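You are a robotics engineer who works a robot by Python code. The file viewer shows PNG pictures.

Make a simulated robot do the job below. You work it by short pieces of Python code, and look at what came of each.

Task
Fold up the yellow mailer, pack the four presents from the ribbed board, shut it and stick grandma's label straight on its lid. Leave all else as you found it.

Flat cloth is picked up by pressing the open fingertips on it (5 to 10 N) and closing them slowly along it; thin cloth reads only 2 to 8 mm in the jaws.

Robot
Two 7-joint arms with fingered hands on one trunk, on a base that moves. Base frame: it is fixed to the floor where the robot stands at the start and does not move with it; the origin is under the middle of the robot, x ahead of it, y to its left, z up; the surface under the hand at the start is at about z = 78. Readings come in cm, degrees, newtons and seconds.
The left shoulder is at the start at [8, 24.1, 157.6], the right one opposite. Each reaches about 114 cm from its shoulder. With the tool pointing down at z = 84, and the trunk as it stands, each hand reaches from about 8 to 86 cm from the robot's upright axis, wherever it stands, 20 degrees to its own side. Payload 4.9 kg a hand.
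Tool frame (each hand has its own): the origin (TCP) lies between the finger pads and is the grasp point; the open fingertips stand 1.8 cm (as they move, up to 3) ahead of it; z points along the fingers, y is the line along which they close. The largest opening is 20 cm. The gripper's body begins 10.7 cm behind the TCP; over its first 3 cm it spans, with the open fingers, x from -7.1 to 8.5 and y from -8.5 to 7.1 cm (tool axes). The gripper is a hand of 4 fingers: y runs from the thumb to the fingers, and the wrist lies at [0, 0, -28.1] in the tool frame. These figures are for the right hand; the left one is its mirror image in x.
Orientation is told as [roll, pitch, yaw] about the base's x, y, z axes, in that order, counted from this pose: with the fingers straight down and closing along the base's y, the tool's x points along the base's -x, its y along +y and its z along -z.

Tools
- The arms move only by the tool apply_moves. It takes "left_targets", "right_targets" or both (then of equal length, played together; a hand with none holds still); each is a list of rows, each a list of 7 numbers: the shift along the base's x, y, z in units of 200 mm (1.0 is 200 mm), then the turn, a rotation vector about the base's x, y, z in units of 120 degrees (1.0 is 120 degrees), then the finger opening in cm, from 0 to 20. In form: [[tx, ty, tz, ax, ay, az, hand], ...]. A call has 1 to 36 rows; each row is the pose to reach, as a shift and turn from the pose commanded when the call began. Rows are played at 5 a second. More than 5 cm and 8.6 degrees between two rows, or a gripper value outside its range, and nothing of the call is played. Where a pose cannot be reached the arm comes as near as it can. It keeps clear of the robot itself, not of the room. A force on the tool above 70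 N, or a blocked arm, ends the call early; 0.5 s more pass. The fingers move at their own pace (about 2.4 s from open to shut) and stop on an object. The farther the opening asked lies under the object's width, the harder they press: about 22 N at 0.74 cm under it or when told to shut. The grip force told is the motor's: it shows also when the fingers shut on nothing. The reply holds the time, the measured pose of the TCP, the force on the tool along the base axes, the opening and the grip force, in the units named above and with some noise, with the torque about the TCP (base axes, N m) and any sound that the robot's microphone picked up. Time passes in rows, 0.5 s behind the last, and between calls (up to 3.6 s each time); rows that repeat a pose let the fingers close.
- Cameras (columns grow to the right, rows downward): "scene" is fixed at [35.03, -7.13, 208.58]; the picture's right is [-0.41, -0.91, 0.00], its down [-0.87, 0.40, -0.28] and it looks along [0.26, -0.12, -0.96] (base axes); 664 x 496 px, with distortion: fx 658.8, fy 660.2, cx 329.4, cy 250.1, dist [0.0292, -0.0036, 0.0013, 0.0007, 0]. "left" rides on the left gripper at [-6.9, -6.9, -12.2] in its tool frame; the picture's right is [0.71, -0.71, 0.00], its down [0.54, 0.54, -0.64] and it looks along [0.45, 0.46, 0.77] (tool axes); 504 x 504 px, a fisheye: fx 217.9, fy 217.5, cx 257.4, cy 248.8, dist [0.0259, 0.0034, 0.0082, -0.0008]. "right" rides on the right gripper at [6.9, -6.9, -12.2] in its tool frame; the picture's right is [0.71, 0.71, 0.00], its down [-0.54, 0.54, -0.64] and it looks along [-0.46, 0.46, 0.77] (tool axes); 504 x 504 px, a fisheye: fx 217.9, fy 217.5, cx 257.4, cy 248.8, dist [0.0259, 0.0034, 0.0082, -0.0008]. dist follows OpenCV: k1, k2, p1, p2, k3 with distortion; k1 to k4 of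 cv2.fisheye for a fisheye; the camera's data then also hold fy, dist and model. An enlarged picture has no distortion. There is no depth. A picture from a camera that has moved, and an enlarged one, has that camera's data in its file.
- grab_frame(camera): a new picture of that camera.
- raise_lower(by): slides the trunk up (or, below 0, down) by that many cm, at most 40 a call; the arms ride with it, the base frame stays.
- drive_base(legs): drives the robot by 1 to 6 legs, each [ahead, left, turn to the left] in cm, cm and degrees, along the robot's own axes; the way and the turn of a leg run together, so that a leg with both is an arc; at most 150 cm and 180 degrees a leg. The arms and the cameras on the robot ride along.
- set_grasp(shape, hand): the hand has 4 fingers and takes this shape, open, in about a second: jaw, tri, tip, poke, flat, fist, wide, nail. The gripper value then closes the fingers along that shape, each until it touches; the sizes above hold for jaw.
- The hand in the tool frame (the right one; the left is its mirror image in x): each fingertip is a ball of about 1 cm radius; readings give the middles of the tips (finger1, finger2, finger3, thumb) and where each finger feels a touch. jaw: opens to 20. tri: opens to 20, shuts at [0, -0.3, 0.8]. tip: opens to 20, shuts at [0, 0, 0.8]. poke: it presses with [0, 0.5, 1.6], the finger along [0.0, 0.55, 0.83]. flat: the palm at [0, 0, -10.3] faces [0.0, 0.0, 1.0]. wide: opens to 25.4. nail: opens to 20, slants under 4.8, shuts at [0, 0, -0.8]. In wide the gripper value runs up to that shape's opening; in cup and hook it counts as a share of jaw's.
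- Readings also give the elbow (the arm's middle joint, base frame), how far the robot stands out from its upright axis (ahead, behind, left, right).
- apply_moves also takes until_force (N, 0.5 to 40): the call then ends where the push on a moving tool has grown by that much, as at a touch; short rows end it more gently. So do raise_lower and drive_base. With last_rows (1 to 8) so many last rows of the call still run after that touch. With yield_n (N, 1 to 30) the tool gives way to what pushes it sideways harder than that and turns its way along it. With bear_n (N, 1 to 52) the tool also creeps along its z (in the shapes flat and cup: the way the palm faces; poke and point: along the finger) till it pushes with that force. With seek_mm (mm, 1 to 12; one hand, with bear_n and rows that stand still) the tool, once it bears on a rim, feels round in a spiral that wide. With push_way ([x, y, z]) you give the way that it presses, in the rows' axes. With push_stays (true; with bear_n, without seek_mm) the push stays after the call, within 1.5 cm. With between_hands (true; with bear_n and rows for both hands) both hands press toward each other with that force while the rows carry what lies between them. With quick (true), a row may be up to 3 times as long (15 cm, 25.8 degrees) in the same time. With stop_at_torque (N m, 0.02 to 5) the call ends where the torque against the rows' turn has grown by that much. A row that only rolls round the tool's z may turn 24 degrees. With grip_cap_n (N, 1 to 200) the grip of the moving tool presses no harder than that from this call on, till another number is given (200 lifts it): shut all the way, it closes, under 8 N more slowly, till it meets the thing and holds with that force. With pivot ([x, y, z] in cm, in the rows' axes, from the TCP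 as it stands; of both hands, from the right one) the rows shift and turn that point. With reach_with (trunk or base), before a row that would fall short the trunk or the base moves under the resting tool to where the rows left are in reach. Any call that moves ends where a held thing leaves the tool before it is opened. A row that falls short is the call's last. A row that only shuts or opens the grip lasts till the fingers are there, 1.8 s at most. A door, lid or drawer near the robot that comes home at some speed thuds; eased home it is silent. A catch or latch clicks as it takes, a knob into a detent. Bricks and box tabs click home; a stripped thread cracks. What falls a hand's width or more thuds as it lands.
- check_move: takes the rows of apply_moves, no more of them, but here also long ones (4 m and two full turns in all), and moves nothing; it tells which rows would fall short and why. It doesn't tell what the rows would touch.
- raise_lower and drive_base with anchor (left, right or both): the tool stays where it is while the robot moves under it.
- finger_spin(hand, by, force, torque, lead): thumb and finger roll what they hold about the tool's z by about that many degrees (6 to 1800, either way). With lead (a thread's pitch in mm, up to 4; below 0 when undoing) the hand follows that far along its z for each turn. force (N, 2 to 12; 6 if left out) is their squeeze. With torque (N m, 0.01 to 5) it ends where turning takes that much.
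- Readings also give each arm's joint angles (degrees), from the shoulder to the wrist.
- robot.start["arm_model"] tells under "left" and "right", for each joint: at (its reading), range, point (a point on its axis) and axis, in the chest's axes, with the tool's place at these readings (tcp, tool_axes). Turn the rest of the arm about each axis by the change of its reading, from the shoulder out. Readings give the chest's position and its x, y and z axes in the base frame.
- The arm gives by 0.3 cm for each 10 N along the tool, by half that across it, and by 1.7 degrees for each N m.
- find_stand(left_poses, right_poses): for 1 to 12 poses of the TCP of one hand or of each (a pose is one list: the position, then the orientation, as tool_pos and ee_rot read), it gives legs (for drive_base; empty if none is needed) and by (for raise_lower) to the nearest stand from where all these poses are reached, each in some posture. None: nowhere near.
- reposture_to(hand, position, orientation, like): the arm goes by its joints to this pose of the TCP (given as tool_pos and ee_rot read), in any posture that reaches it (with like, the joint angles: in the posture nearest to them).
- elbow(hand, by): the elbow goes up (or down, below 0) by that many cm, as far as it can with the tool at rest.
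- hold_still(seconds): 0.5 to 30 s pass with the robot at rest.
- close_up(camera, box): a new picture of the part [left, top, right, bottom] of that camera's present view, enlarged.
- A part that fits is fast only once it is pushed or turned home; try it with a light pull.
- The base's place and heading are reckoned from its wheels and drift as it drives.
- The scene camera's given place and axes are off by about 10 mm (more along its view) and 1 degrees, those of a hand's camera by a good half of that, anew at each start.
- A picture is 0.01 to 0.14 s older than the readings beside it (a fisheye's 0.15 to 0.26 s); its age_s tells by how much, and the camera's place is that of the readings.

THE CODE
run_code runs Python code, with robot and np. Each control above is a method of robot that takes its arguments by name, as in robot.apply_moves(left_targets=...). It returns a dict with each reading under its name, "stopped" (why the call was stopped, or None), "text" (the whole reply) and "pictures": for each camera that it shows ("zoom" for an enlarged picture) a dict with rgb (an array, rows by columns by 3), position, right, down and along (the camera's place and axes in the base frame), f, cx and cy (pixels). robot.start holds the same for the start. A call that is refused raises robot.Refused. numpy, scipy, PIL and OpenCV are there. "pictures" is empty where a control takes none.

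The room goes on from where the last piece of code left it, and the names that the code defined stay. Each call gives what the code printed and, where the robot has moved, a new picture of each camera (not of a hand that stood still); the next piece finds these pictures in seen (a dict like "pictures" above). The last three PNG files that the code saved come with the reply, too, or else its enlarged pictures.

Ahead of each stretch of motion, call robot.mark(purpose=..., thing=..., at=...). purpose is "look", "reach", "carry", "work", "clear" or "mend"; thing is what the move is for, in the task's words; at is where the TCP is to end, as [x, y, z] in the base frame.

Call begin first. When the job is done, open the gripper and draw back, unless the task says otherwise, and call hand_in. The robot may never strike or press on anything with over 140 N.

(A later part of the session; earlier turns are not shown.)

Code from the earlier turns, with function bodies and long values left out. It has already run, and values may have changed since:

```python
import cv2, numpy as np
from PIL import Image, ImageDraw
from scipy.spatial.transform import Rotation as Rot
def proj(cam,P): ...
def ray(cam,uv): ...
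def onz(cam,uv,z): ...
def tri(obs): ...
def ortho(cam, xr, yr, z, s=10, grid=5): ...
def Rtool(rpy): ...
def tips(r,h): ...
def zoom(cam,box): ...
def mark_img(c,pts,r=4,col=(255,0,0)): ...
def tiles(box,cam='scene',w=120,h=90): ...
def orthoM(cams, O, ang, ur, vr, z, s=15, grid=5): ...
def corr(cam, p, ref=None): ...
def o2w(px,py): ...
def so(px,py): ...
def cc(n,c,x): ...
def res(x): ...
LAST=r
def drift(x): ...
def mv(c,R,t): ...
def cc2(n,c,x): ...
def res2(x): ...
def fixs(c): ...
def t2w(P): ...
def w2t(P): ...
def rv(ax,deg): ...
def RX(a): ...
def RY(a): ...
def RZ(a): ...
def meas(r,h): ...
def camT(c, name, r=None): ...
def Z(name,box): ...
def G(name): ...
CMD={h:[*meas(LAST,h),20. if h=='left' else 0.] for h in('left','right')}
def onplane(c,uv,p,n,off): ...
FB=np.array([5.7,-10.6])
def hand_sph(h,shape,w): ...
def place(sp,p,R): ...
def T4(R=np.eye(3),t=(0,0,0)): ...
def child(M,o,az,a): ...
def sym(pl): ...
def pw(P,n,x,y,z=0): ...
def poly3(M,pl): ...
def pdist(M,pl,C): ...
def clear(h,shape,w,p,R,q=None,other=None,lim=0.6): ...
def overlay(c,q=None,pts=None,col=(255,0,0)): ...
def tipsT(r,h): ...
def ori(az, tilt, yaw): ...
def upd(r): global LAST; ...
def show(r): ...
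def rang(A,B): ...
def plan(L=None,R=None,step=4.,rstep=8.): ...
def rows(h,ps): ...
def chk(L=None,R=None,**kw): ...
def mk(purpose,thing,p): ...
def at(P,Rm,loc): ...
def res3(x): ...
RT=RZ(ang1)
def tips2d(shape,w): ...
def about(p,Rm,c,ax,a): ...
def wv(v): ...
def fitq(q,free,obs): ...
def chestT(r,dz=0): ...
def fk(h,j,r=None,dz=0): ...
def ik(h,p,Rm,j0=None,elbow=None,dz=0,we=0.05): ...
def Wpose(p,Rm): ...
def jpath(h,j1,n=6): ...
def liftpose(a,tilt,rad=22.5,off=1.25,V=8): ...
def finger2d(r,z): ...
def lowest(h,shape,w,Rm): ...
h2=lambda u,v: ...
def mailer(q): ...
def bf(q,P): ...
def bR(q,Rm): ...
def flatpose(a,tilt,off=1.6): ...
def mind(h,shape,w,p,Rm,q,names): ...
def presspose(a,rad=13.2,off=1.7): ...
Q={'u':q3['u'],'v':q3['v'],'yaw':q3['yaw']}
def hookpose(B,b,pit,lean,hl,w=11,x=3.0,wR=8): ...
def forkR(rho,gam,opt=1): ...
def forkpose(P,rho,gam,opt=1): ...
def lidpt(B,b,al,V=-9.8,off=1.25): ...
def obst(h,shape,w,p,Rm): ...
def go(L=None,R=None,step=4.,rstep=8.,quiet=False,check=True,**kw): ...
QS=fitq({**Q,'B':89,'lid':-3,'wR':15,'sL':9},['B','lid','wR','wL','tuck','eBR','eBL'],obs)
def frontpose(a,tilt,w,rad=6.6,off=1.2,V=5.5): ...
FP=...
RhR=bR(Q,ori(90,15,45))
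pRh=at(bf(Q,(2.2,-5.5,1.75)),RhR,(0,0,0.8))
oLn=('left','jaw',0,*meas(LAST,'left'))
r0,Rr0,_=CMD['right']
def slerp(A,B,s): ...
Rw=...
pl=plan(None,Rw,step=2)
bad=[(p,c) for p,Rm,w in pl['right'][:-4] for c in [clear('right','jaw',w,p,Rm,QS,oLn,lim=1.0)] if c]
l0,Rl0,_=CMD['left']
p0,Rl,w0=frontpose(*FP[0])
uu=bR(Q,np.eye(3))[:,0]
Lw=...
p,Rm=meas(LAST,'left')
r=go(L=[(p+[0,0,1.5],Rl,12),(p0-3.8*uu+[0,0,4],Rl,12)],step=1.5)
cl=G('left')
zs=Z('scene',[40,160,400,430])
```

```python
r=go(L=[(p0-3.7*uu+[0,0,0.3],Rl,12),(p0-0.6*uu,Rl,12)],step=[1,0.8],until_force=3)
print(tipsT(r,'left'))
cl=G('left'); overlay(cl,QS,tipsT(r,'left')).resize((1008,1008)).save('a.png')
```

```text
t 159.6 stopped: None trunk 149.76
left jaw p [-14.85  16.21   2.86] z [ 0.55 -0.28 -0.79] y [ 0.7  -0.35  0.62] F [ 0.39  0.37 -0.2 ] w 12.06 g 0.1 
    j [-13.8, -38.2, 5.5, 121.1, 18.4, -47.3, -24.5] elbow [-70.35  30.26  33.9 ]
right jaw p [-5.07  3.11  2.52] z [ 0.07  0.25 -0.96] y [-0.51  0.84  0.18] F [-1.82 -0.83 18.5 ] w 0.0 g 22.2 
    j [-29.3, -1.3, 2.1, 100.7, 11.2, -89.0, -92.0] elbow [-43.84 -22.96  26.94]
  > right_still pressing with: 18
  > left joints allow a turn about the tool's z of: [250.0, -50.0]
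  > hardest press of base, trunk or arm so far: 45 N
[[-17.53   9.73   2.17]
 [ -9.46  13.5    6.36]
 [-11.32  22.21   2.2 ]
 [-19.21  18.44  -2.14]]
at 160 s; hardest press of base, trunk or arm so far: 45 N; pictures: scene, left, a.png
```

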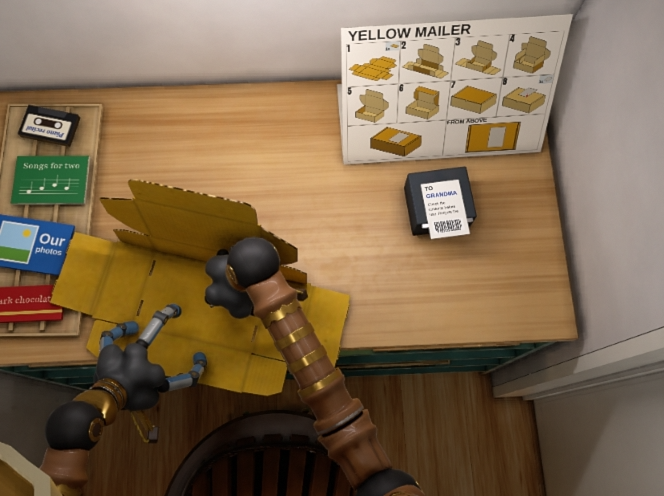

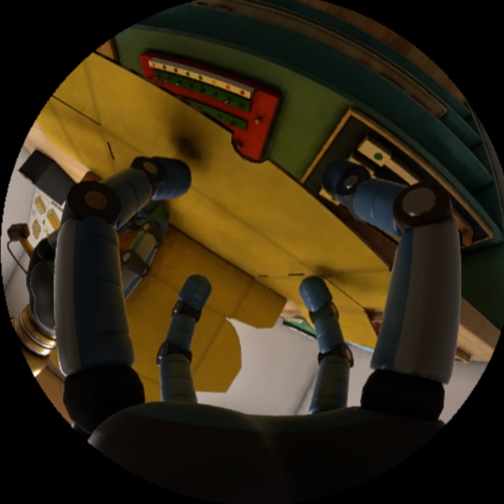

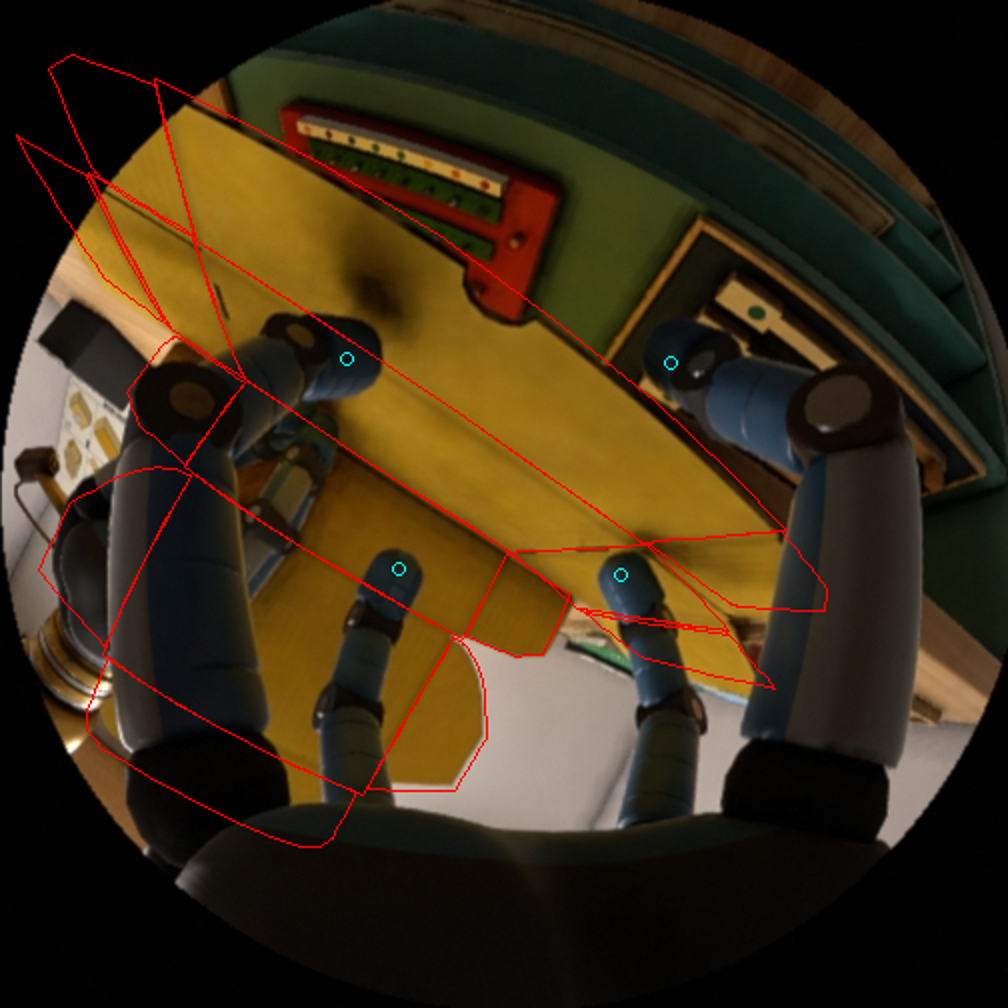

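```python
FP=[(0,38,12,6.5,1.7),(15,40,12,6.3,1.5),(35,42,11,6.2,1.3),(55,43,10,6.1,1.2),(75,43,9,6.1,1.2),(95,44,8,6.1,1.2),(115,46,7,6.1,1.2),(132,48,7,6.1,1.2)]
mk('work','yellow mailer',frontpose(*FP[-1])[0])
r=go(L=[frontpose(*a) for a in FP]+[frontpose(*FP[-1])],step=1.0)
cl=G('left'); overlay(cl,{**QS,'F':132},tipsT(r,'left')).resize((1008,1008)).save('a.png'); cr=G('right'); overlay(cr,{**QS,'F':132}).resize((1008,1008)).save('b.png')
```

```text
t 163.7 stopped: None trunk 149.86
left jaw p [-7.21 14.61  9.34] z [ 0.65 -0.34 -0.68] y [ 0.6  -0.31  0.74] F [-5.2   0.63  1.5 ] w 6.91 g 0.1 
    j [-15.6, -32.7, 8.2, 123.2, 23.3, -46.5, -26.1] elbow [-66.54  30.01  31.79]
right jaw p [-4.88  3.22  2.53] z [ 0.08  0.25 -0.96] y [-0.51  0.84  0.18] F [ 5.27 -0.81 18.3 ] w 0.0 g 22.2 
    j [-29.3, -1.3, 2.0, 100.7, 11.0, -88.5, -91.9] elbow [-44.05 -22.7   26.73]
  > left_touch: [-, -, -, [0.57, -4.52, 1.67]]
  > right_still pressing with: 18
  > left joints allow a turn about the tool's z of: [250.0, -60.0]
  > hardest press of base, trunk or arm so far: 45 N
at 164 s; hardest press of base, trunk or arm so far: 45 N; pictures: scene, left, a.png, b.png
```

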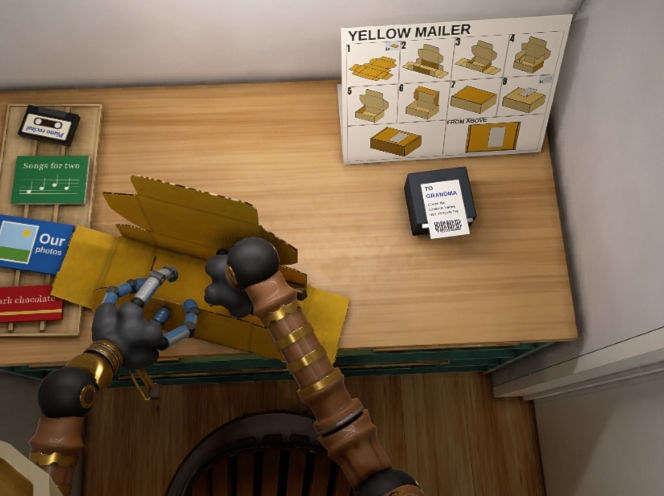

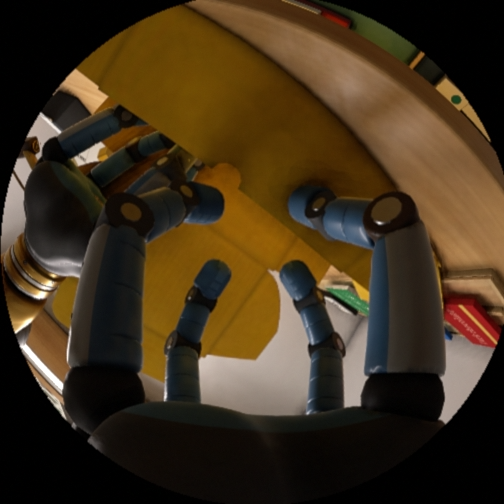

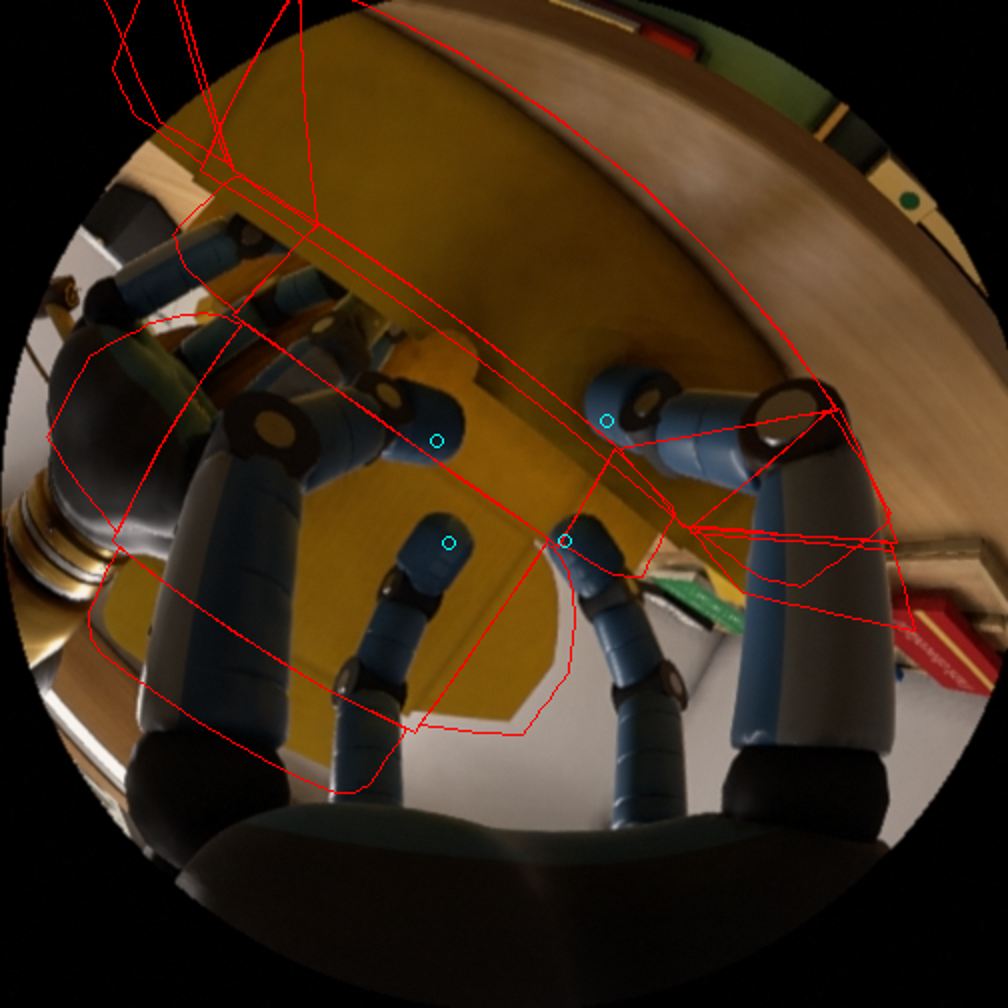

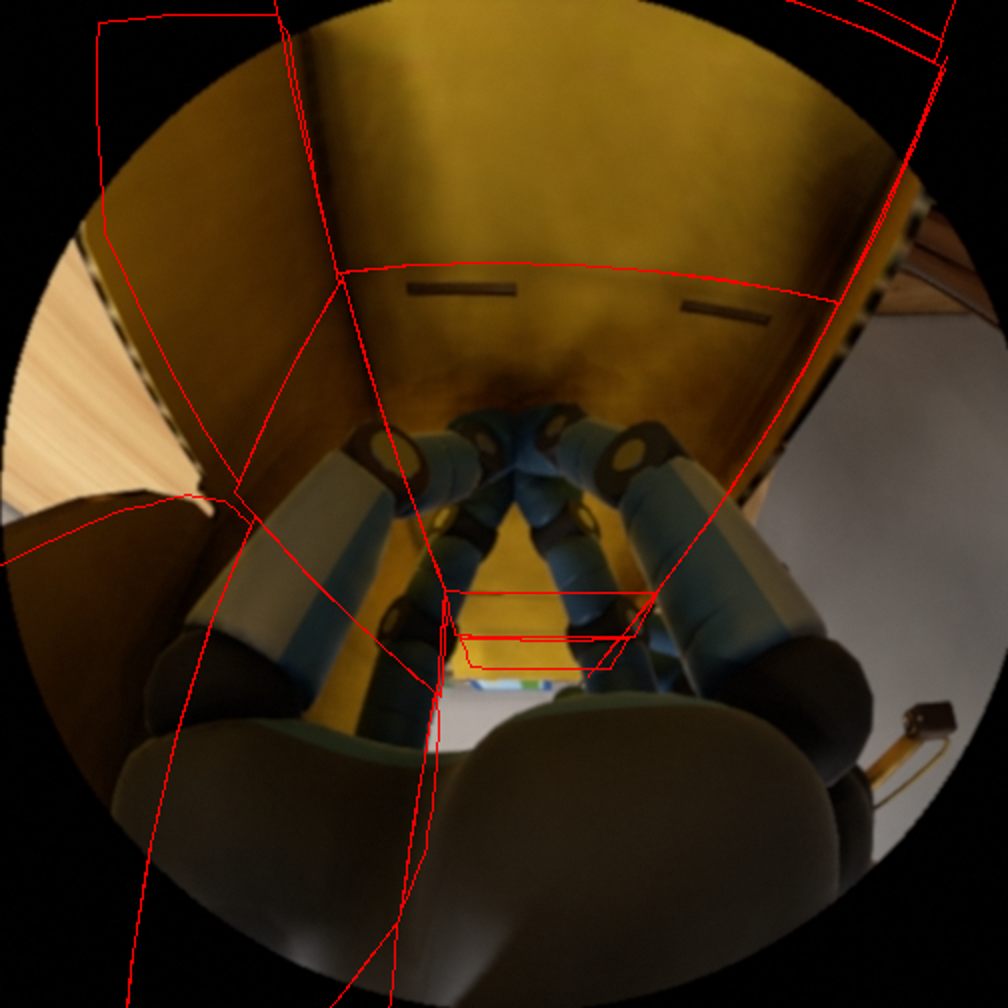

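```python
cs=G('scene'); cl=G('left'); cr=G('right')
q=dict(QS,F=125)
overlay(cs,q).resize((1328,992),Image.LANCZOS).save('a.png')
Image.fromarray(cl['rgb']).resize((1008,1008),Image.LANCZOS).save('b.png')
Image.fromarray(cr['rgb']).resize((1008,1008),Image.LANCZOS).save('c.png')
show(LAST)
```

```text
t 163.7 stopped: None trunk 149.86
left jaw p [-7.21 14.61  9.34] z [ 0.65 -0.34 -0.68] y [ 0.6  -0.31  0.74] F [-5.2   0.63  1.5 ] w 6.91 g 0.1 
    j [-15.6, -32.7, 8.2, 123.2, 23.3, -46.5, -26.1] elbow [-66.54  30.01  31.79]
right jaw p [-4.88  3.22  2.53] z [ 0.08  0.25 -0.96] y [-0.51  0.84  0.18] F [ 5.27 -0.81 18.3 ] w 0.0 g 22.2 
    j [-29.3, -1.3, 2.0, 100.7, 11.0, -88.5, -91.9] elbow [-44.05 -22.7   26.73]
  > left_touch: [-, -, -, [0.57, -4.52, 1.67]]
  > right_still pressing with: 18
  > left joints allow a turn about the tool's z of: [250.0, -60.0]
  > hardest press of base, trunk or arm so far: 45 N
at 164 s; hardest press of base, trunk or arm so far: 45 N; pictures: a.png, b.png, c.png
```

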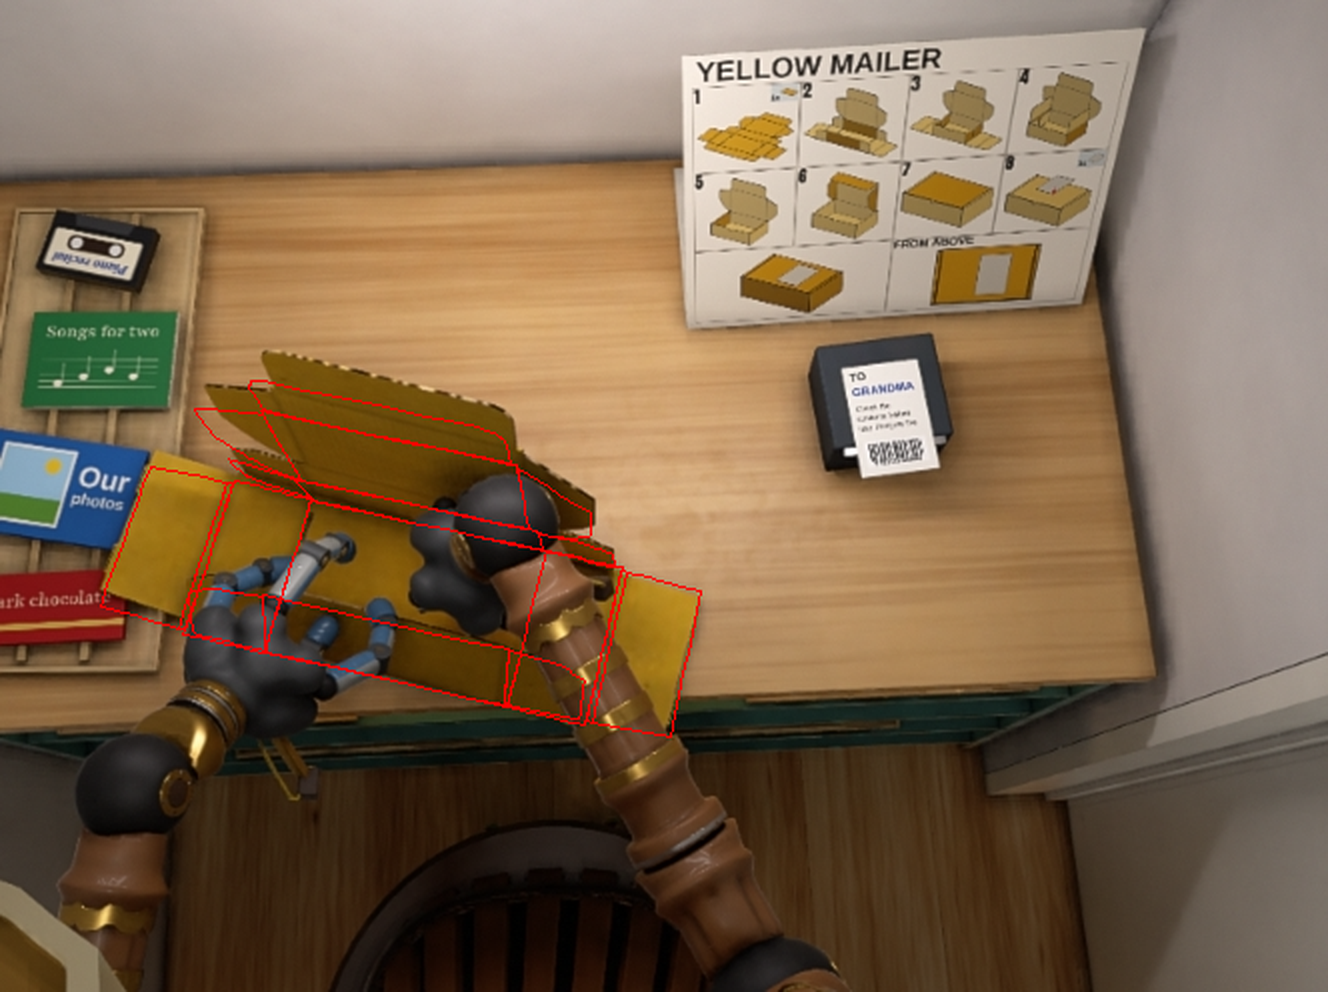

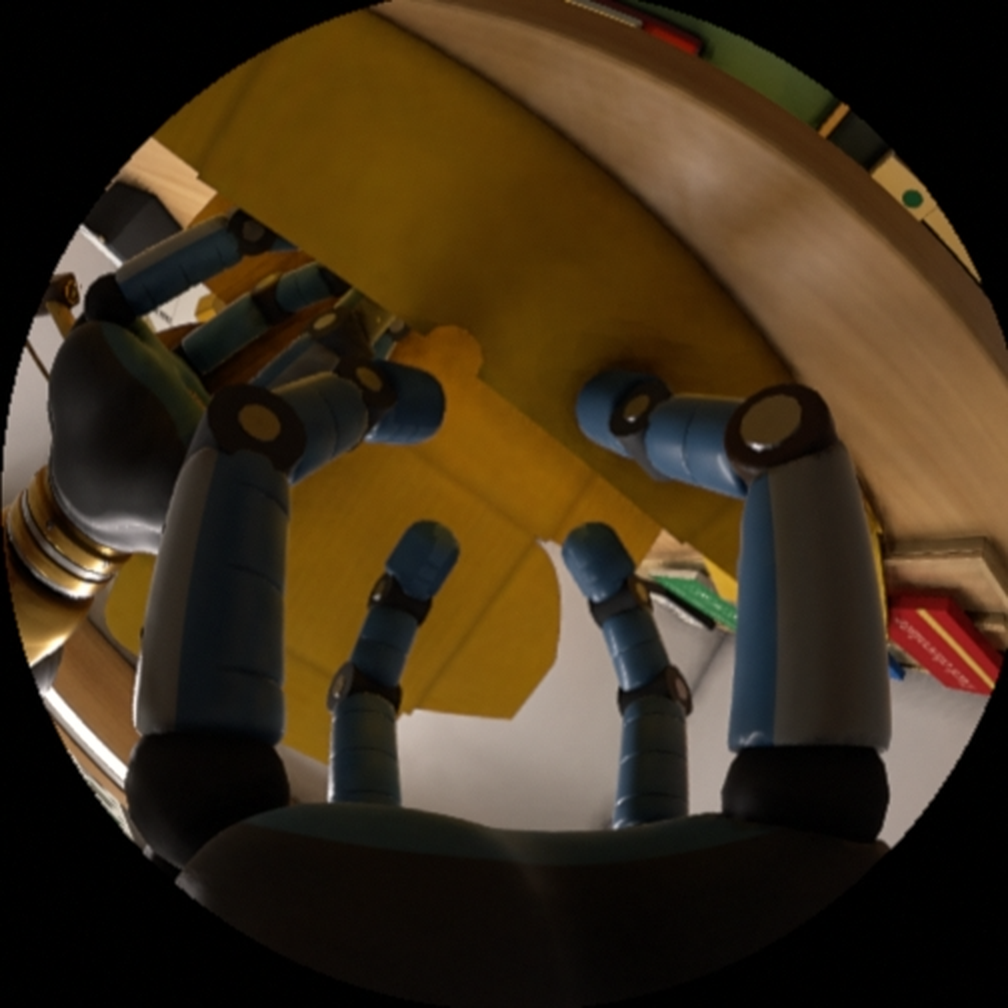

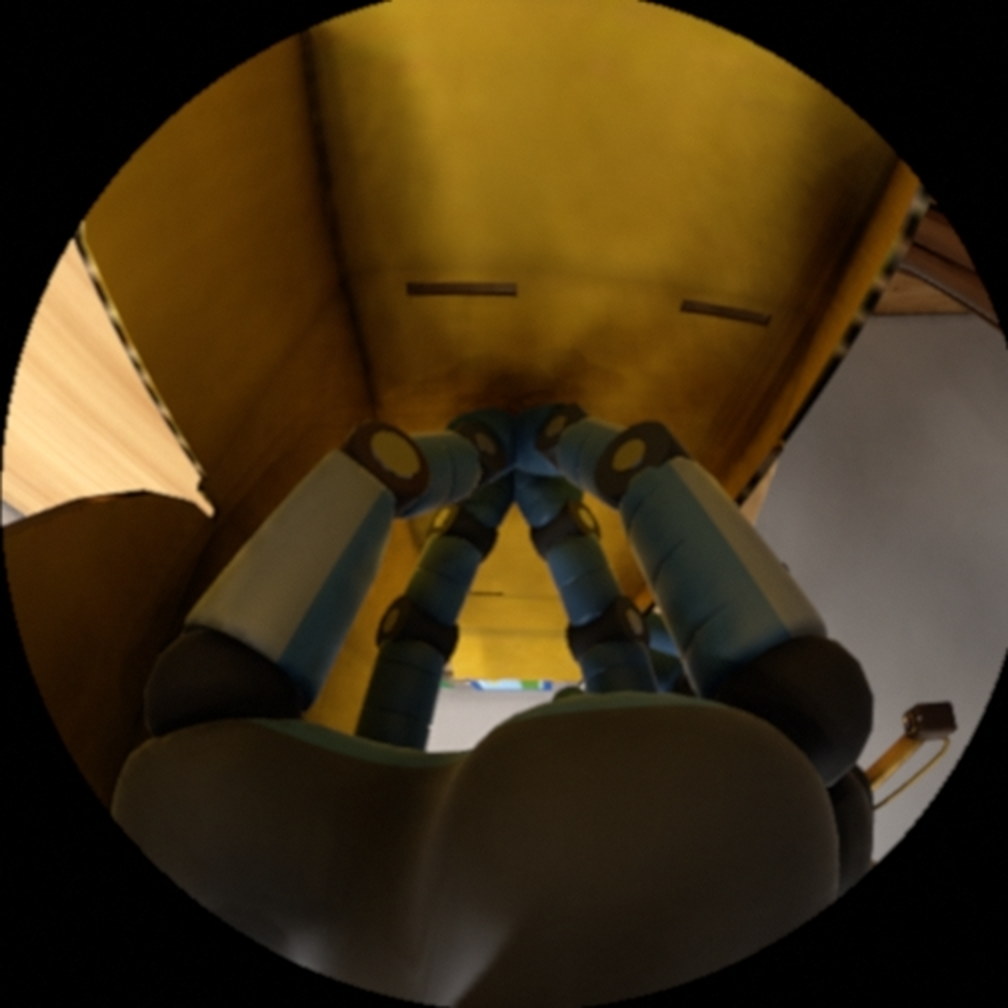

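```python
print(FB)
z1=Z('scene',[30,200,210,380]); z2=Z('scene',[200,220,380,400])
print(z1['rgb'].shape)
overlay(z1,q).resize((992,992),Image.LANCZOS).save('a.png'); overlay(z2,q).resize((992,992),Image.LANCZOS).save('b.png')
overlay(cr,q).resize((1008,1008),Image.LANCZOS).save('c.png')
```

```text
[  5.7 -10.6]
(498, 664, 3)
at 164 s; hardest press of base, trunk or arm so far: 45 N; pictures: a.png, b.png, c.png
```

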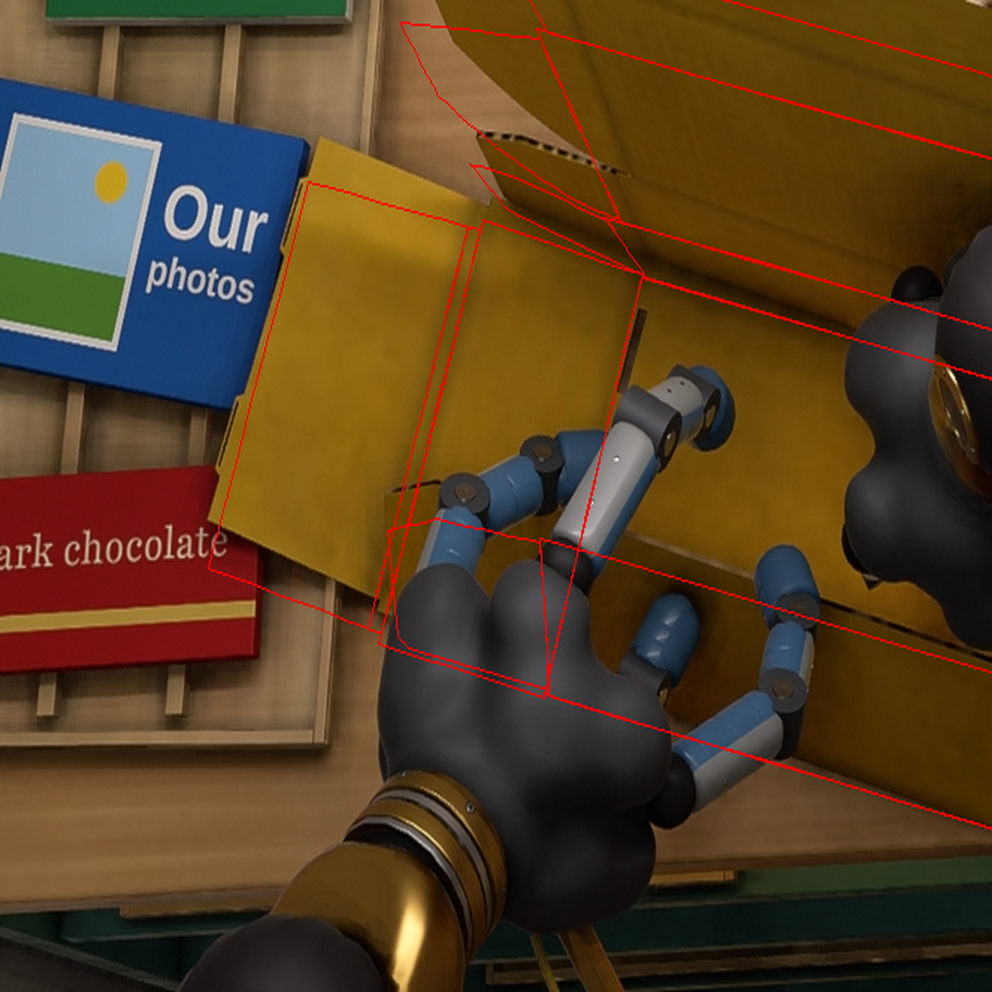

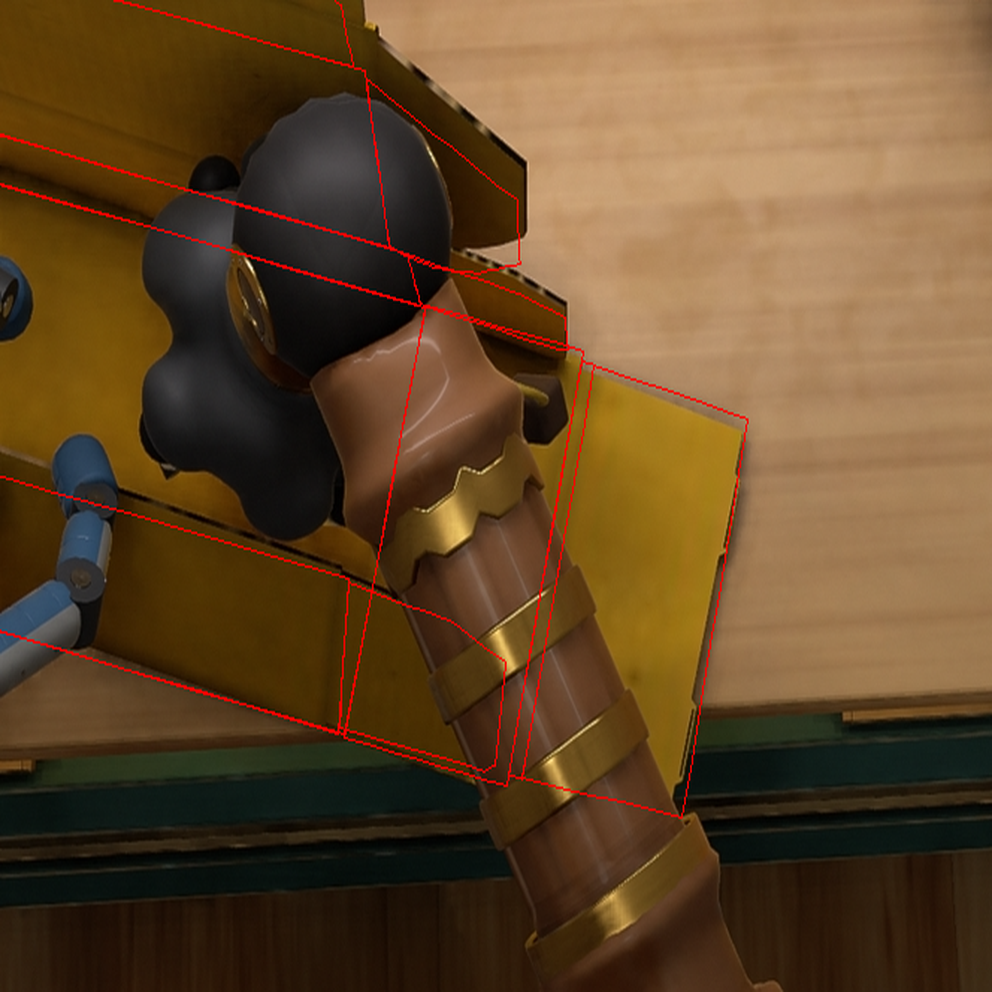

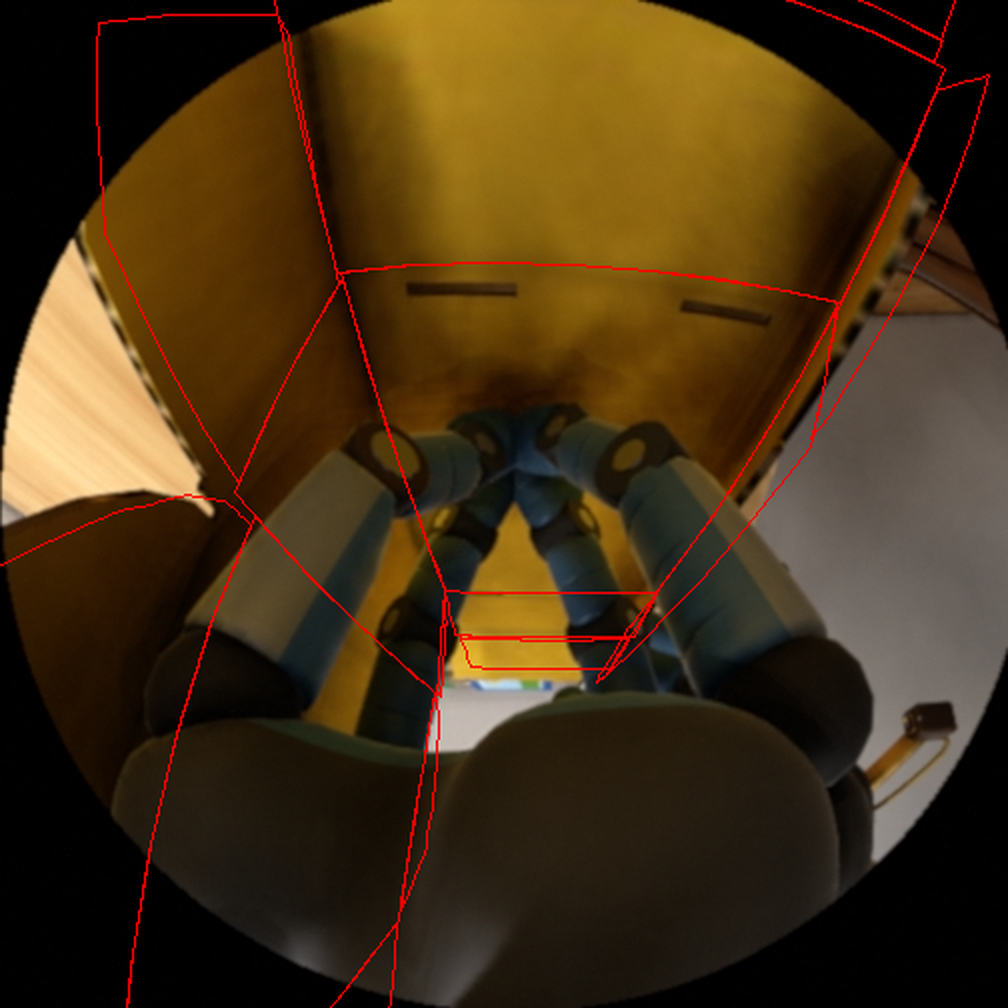

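```python
def s2(x,y): return np.array([(x+.5)*664/992-.5,(y+.5)*498/992-.5])
obs=[(z1,('iL',7.75,-7.42),s2(321,138)),(z1,('iL',7.75,7.42),s2(209,519)),(z2,('iR',7.75,7.42),s2(743,431)),(z2,('F',7.87,12.2),s2(343,566)),(z2,('F',0,12.2),s2(338,735)),
 (cr,('base',4.25,-11.83),h2(462,289)),(cr,('base',-4.25,-11.83),h2(726,312)),(z1,('base',4.25,11.83),s2(634,350))]
q=fitq(dict(QS,F=125,rL=0),['u','v','yaw','F','sL'],obs)
q['B']=84
overlay(z1,q).resize((1328,996),Image.LANCZOS).save('a.png'); overlay(z2,q).resize((1328,996),Image.LANCZOS).save('b.png')
overlay(cl,q).resize((1008,1008),Image.LANCZOS).save('c.png')
```

```text
{'u': -5.46, 'v': 9.21, 'yaw': -17.15, 'F': 127.45, 'sL': 10.17} rms 2.18
at 164 s; hardest press of base, trunk or arm so far: 45 N; pictures: a.png, b.png, c.png
```

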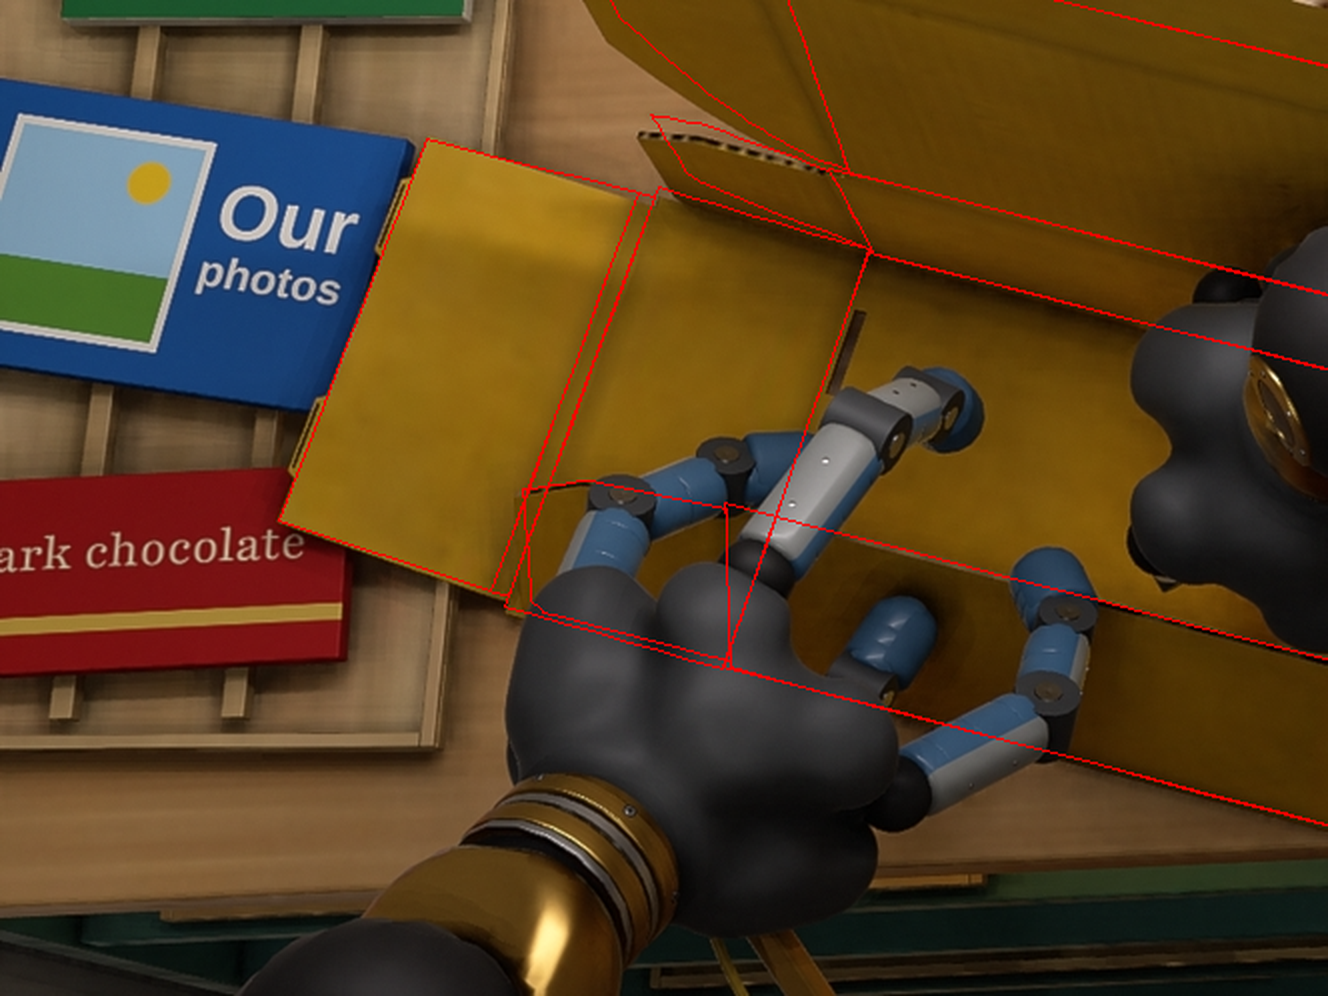

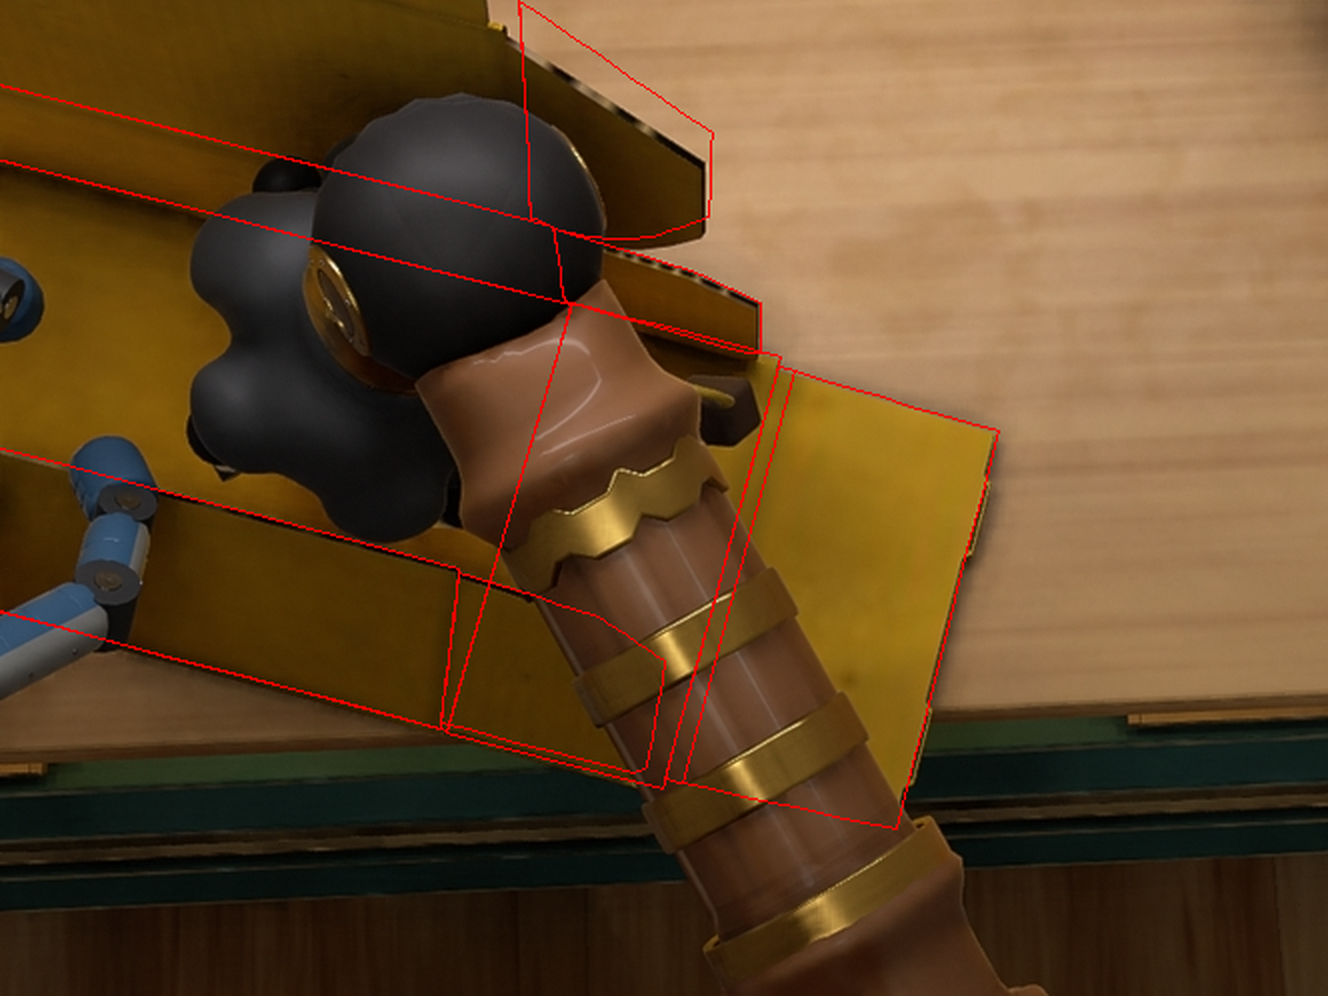

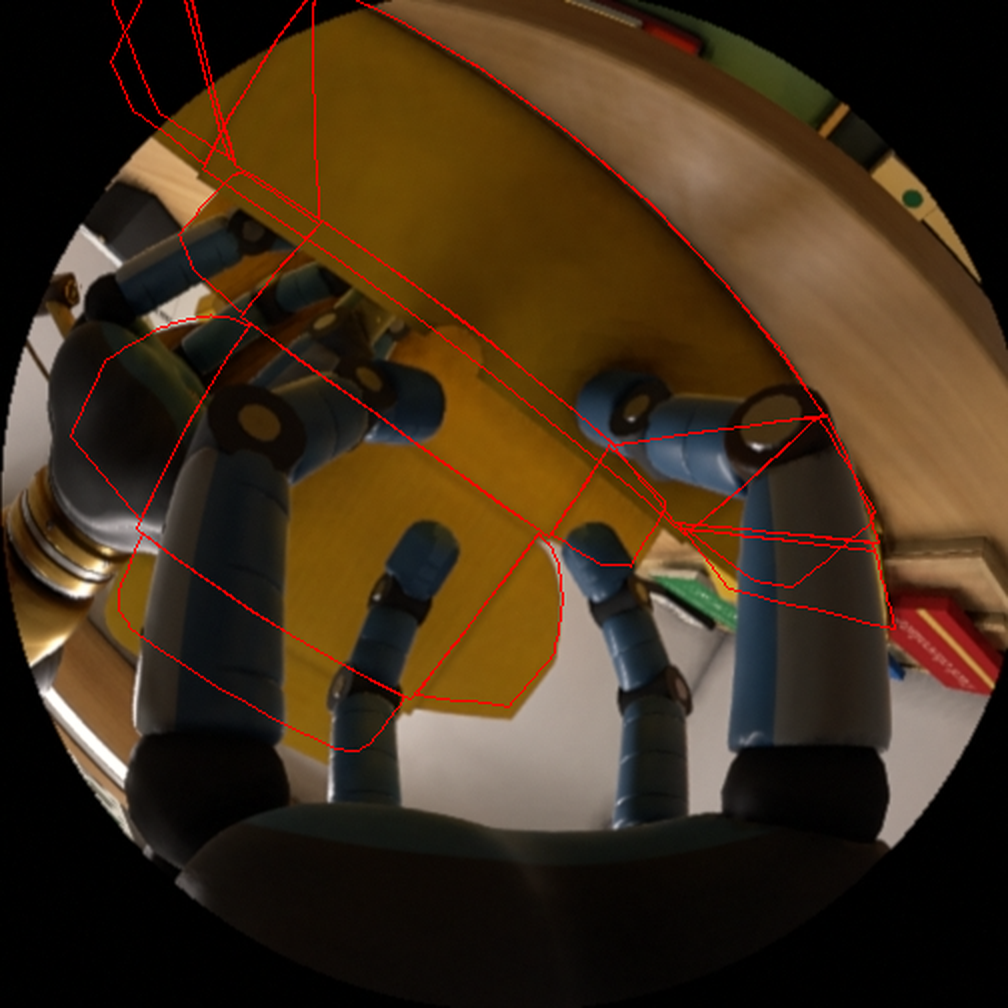

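```python
Q={n:q[n] for n in('u','v','yaw')}; QS=dict(q)
def ib(Q,P): return (np.array(P,float)-[Q['u'],Q['v'],0])@RZ(Q['yaw'])
pR,RR_=meas(LAST,'right'); pL,RL_=meas(LAST,'left')
print(ib(Q,pR),ib(Q,pL)); print(ib(Q,tipsT(LAST,'left'))); print(ib(Q,tipsT(LAST,'right')))
for F in(124,127,130,133,136): print(F,clear('right','jaw',0,pR,RR_,dict(q,F=F),lim=1.5),clear('left','jaw',7,pL,RL_,dict(q,F=F),other=('right','jaw',0,pR,RR_),lim=1.0))
```

```text
[ 2.31 -5.55  2.53] [-3.27  4.64  9.34]
[[-3.56  1.34  9.05]
 [-0.78  4.21 11.52]
 [-2.39  7.65  9.03]
 [-5.7   5.08  5.78]]
[[ 1.63 -5.85  1.51]
 [ 1.62 -4.6   1.69]
 [ 2.96 -4.45  1.79]
 [ 2.87 -5.84  1.56]]
124 ['table/f1tip 0.6', 'base/f1tip 0.4', 'base/f2tip 0.8', 'base/f3tip 0.8', 'base/thtip 0.4', 'F/f11 1.1', 'F/f21 1.3', 'B/th1 1.2', 'lid/palm 1.2', 'lid/th0 1.2', 'wR/palm 1.2', 'wR/th0 1.3'] ['F/thtip 0.0', 'hand f1tip/f21 2.0']
127 ['table/f1tip 0.6', 'base/f1tip 0.4', 'base/f2tip 0.8', 'base/f3tip 0.8', 'base/thtip 0.4', 'F/f11 0.8', 'F/f21 1.1', 'eFR/f11 1.5', 'B/th1 1.2', 'lid/palm 1.2', 'lid/th0 1.2', 'wR/palm 1.2', 'wR/th0 1.3'] ['F/thtip 0.3', 'hand f1tip/f21 2.0']
130 ['table/f1tip 0.6', 'base/f1tip 0.4', 'base/f2tip 0.8', 'base/f3tip 0.8', 'base/thtip 0.4', 'F/f11 0.5', 'F/f21 0.9', 'eFR/f11 1.2', 'B/th1 1.2', 'lid/palm 1.2', 'lid/th0 1.2', 'wR/palm 1.2', 'wR/th0 1.3'] ['F/thtip 0.6', 'hand f1tip/f21 2.0']
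133 ['table/f1tip 0.6', 'base/f1tip 0.4', 'base/f2tip 0.8', 'base/f3tip 0.8', 'base/thtip 0.4', 'F/f11 0.2', 'F/f21 0.8', 'eFR/f11 1.1', 'B/th1 1.2', 'lid/palm 1.2', 'lid/th0 1.2', 'wR/palm 1.2', 'wR/th0 1.3'] ['F/thtip 0.9', 'hand f1tip/f21 2.0']
136 ['table/f1tip 0.6', 'base/f1tip 0.4', 'base/f2tip 0.8', 'base/f3tip 0.8', 'base/thtip 0.4', 'F/f11 0.1', 'F/f21 0.6', 'eFR/f11 1.0', 'B/th1 1.2', 'lid/palm 1.2', 'lid/th0 1.2', 'wR/palm 1.2', 'wR/th0 1.3'] ['hand f1tip/f21 2.0']
at 164 s; hardest press of base, trunk or arm so far: 45 N; pictures: none, as the robot has not moved
```

```python
def sweep(h,shape,wps,q,other=None,lim=0.6,step=1.5,start=None):
    sv=list(CMD[h])
    if start is not None: CMD[h]=list(start)
    for i,wp in enumerate(wps):
        pl=plan(**{('L' if h=='left' else 'R'):[wp]},step=step,rstep=5)[h]; best={}
        for p,Rm,w in pl:
            for s in clear(h,shape,w,p,Rm,q[i] if isinstance(q,list) else q,other,lim):
                key=s.split('/')[0]; v=float(s.split()[-1])
                if key not in best or v<best[key][0]: best[key]=(v,s)
        print(i,np.round(wp[0],1),wp[2],[b[1] for b in best.values()]); CMD[h]=list(wp)
    CMD[h]=sv
def B_(P,Rm,w,loc=(0,0,0)): return bf(Q,at(P,Rm,loc)),bR(Q,Rm),w
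RhL=ori(-90,20,-135)
def lowtip(h,Rm,w):
    sp,nm=hand_sph(h,'jaw',w); C=sp[[i for i,n in enumerate(nm) if n.endswith('tip')],:3]@Rm.T; return C[:,2].min()
hz=0.18+1.35-lowtip('left',RhL,5); print(hz)
p0,R0_=CMD['left'][:2]
push=(p0+RZ(Q['yaw'])@np.array([.72,0,-.6]),R0_,7.)
Rl=ori(-12,48,-102); th=lambda w:(0,-w/2-1,.8)
wl=[B_([-7.4,5.3,6.6],Rl,7,th(7)),B_([-9.4,5.8,7.2],ori(-20,45,-106),6,th(6)),B_([-9.3,7,10.3],ori(-35,36,-115),5,th(5)),B_([-1.5,7.5,11.5],ori(-80,22,-132),5),B_([0,7.2,8],RhL,5),B_([0.3,7,hz+0.6],RhL,5)]
oth=('right','jaw',0,pR,RR_)
sweep('left','jaw',[push]+wl,[dict(q,F=134),dict(q,F=110),dict(q,F=87),dict(q,F=87),dict(q,F=87),dict(q,F=87),dict(q,F=87)],oth,lim=1.0)
chk(L=[push]+wl)
print(ik('left',*wl[-1][:2]))
```

```text
3.12821076589664
0 [-6.4 14.4  8.7] 7.0 ['F/thtip -0.0', 'hand f1tip/f21 1.6']
1 [-8.9 15.3 10.5] 7 ['F/thtip -0.8', 'hand f1tip/f21 2.1']
2 [-10.8  16.4  10.6] 6 ['F/thtip -1.0']
3 [-10.4  17.2  13. ] 5 ['F/thtip 0.0']
4 [-4.7 16.8 11.5] 5 []
5 [-3.3 16.1  8. ] 5 []
6 [-3.1 15.8  3.7] 5 ['base/f3tip 0.9']
every row is in reach
left fingertips at the last pose, as now bent (base frame): [[70.2, 8.6, 82.0], [75.1, 4.6, 82.1], [78.9, 9.2, 79.9], [73.9, 13.1, 79.8]]
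(array([ -10.08,    1.74,   11.54,   97.65,   19.2 , -105.29,  -59.42]), np.float64(0.00023367887711604645), array([-41.66,  23.89,  27.35]))
at 164 s; hardest press of base, trunk or arm so far: 45 N; pictures: scene
```

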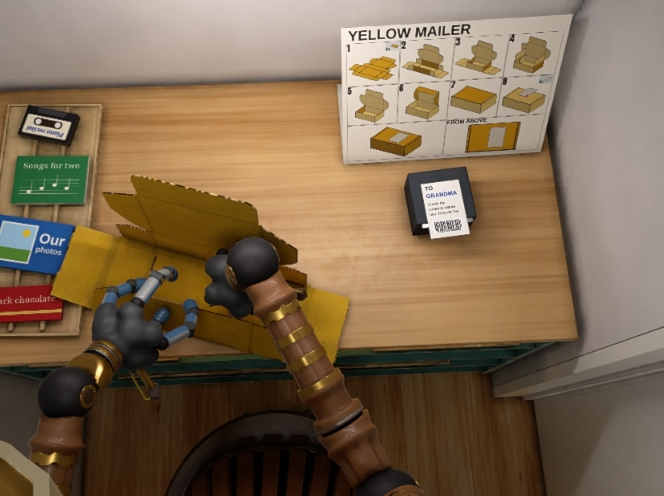

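```python
mk('work','yellow mailer (front wall)',push[0])
r=go(L=[push],step=0.4,quiet=True); print(RT.T@np.array(r['left_ft_force']),RT.T@np.array(r['right_ft_force']))
mk('reach','yellow mailer (hold its base)',wl[-1][0])
r=go(L=wl,step=[1.5,1.5,2,3,2.5,1.5])
c=G('scene'); z1=Z('scene',[30,170,370,400]); overlay(z1,dict(q,F=87)).resize((1328,996),Image.LANCZOS).save('a.png')
```

```text
[-2.11  2.61  4.4 ] [ 5.66 -1.52 16.6 ]
t 169.0 stopped: None trunk 149.72
left jaw p [-2.92 15.66  3.6 ] z [-0.1  -0.33 -0.94] y [ 0.48 -0.84  0.25] F [-0.67  0.06  0.7 ] w 4.97 g 0.1 
    j [-37.2, 1.3, 39.2, 98.6, 19.0, -105.2, -59.9] elbow [-42.02  23.5   27.21]
right jaw p [-4.91  3.21  2.5 ] z [ 0.08  0.25 -0.96] y [-0.51  0.84  0.18] F [ 3.49 -0.66 19.4 ] w 0.0 g 22.4 
    j [-29.3, -1.4, 2.0, 100.9, 11.0, -88.6, -91.9] elbow [-44.07 -23.1   26.96]
  > right_still pressing with: 18
  > left joints allow a turn about the tool's z of: [110.0, -230.0]
  > hardest press of base, trunk or arm so far: 45 N
at 169 s; hardest press of base, trunk or arm so far: 45 N; pictures: scene, left, a.png
```

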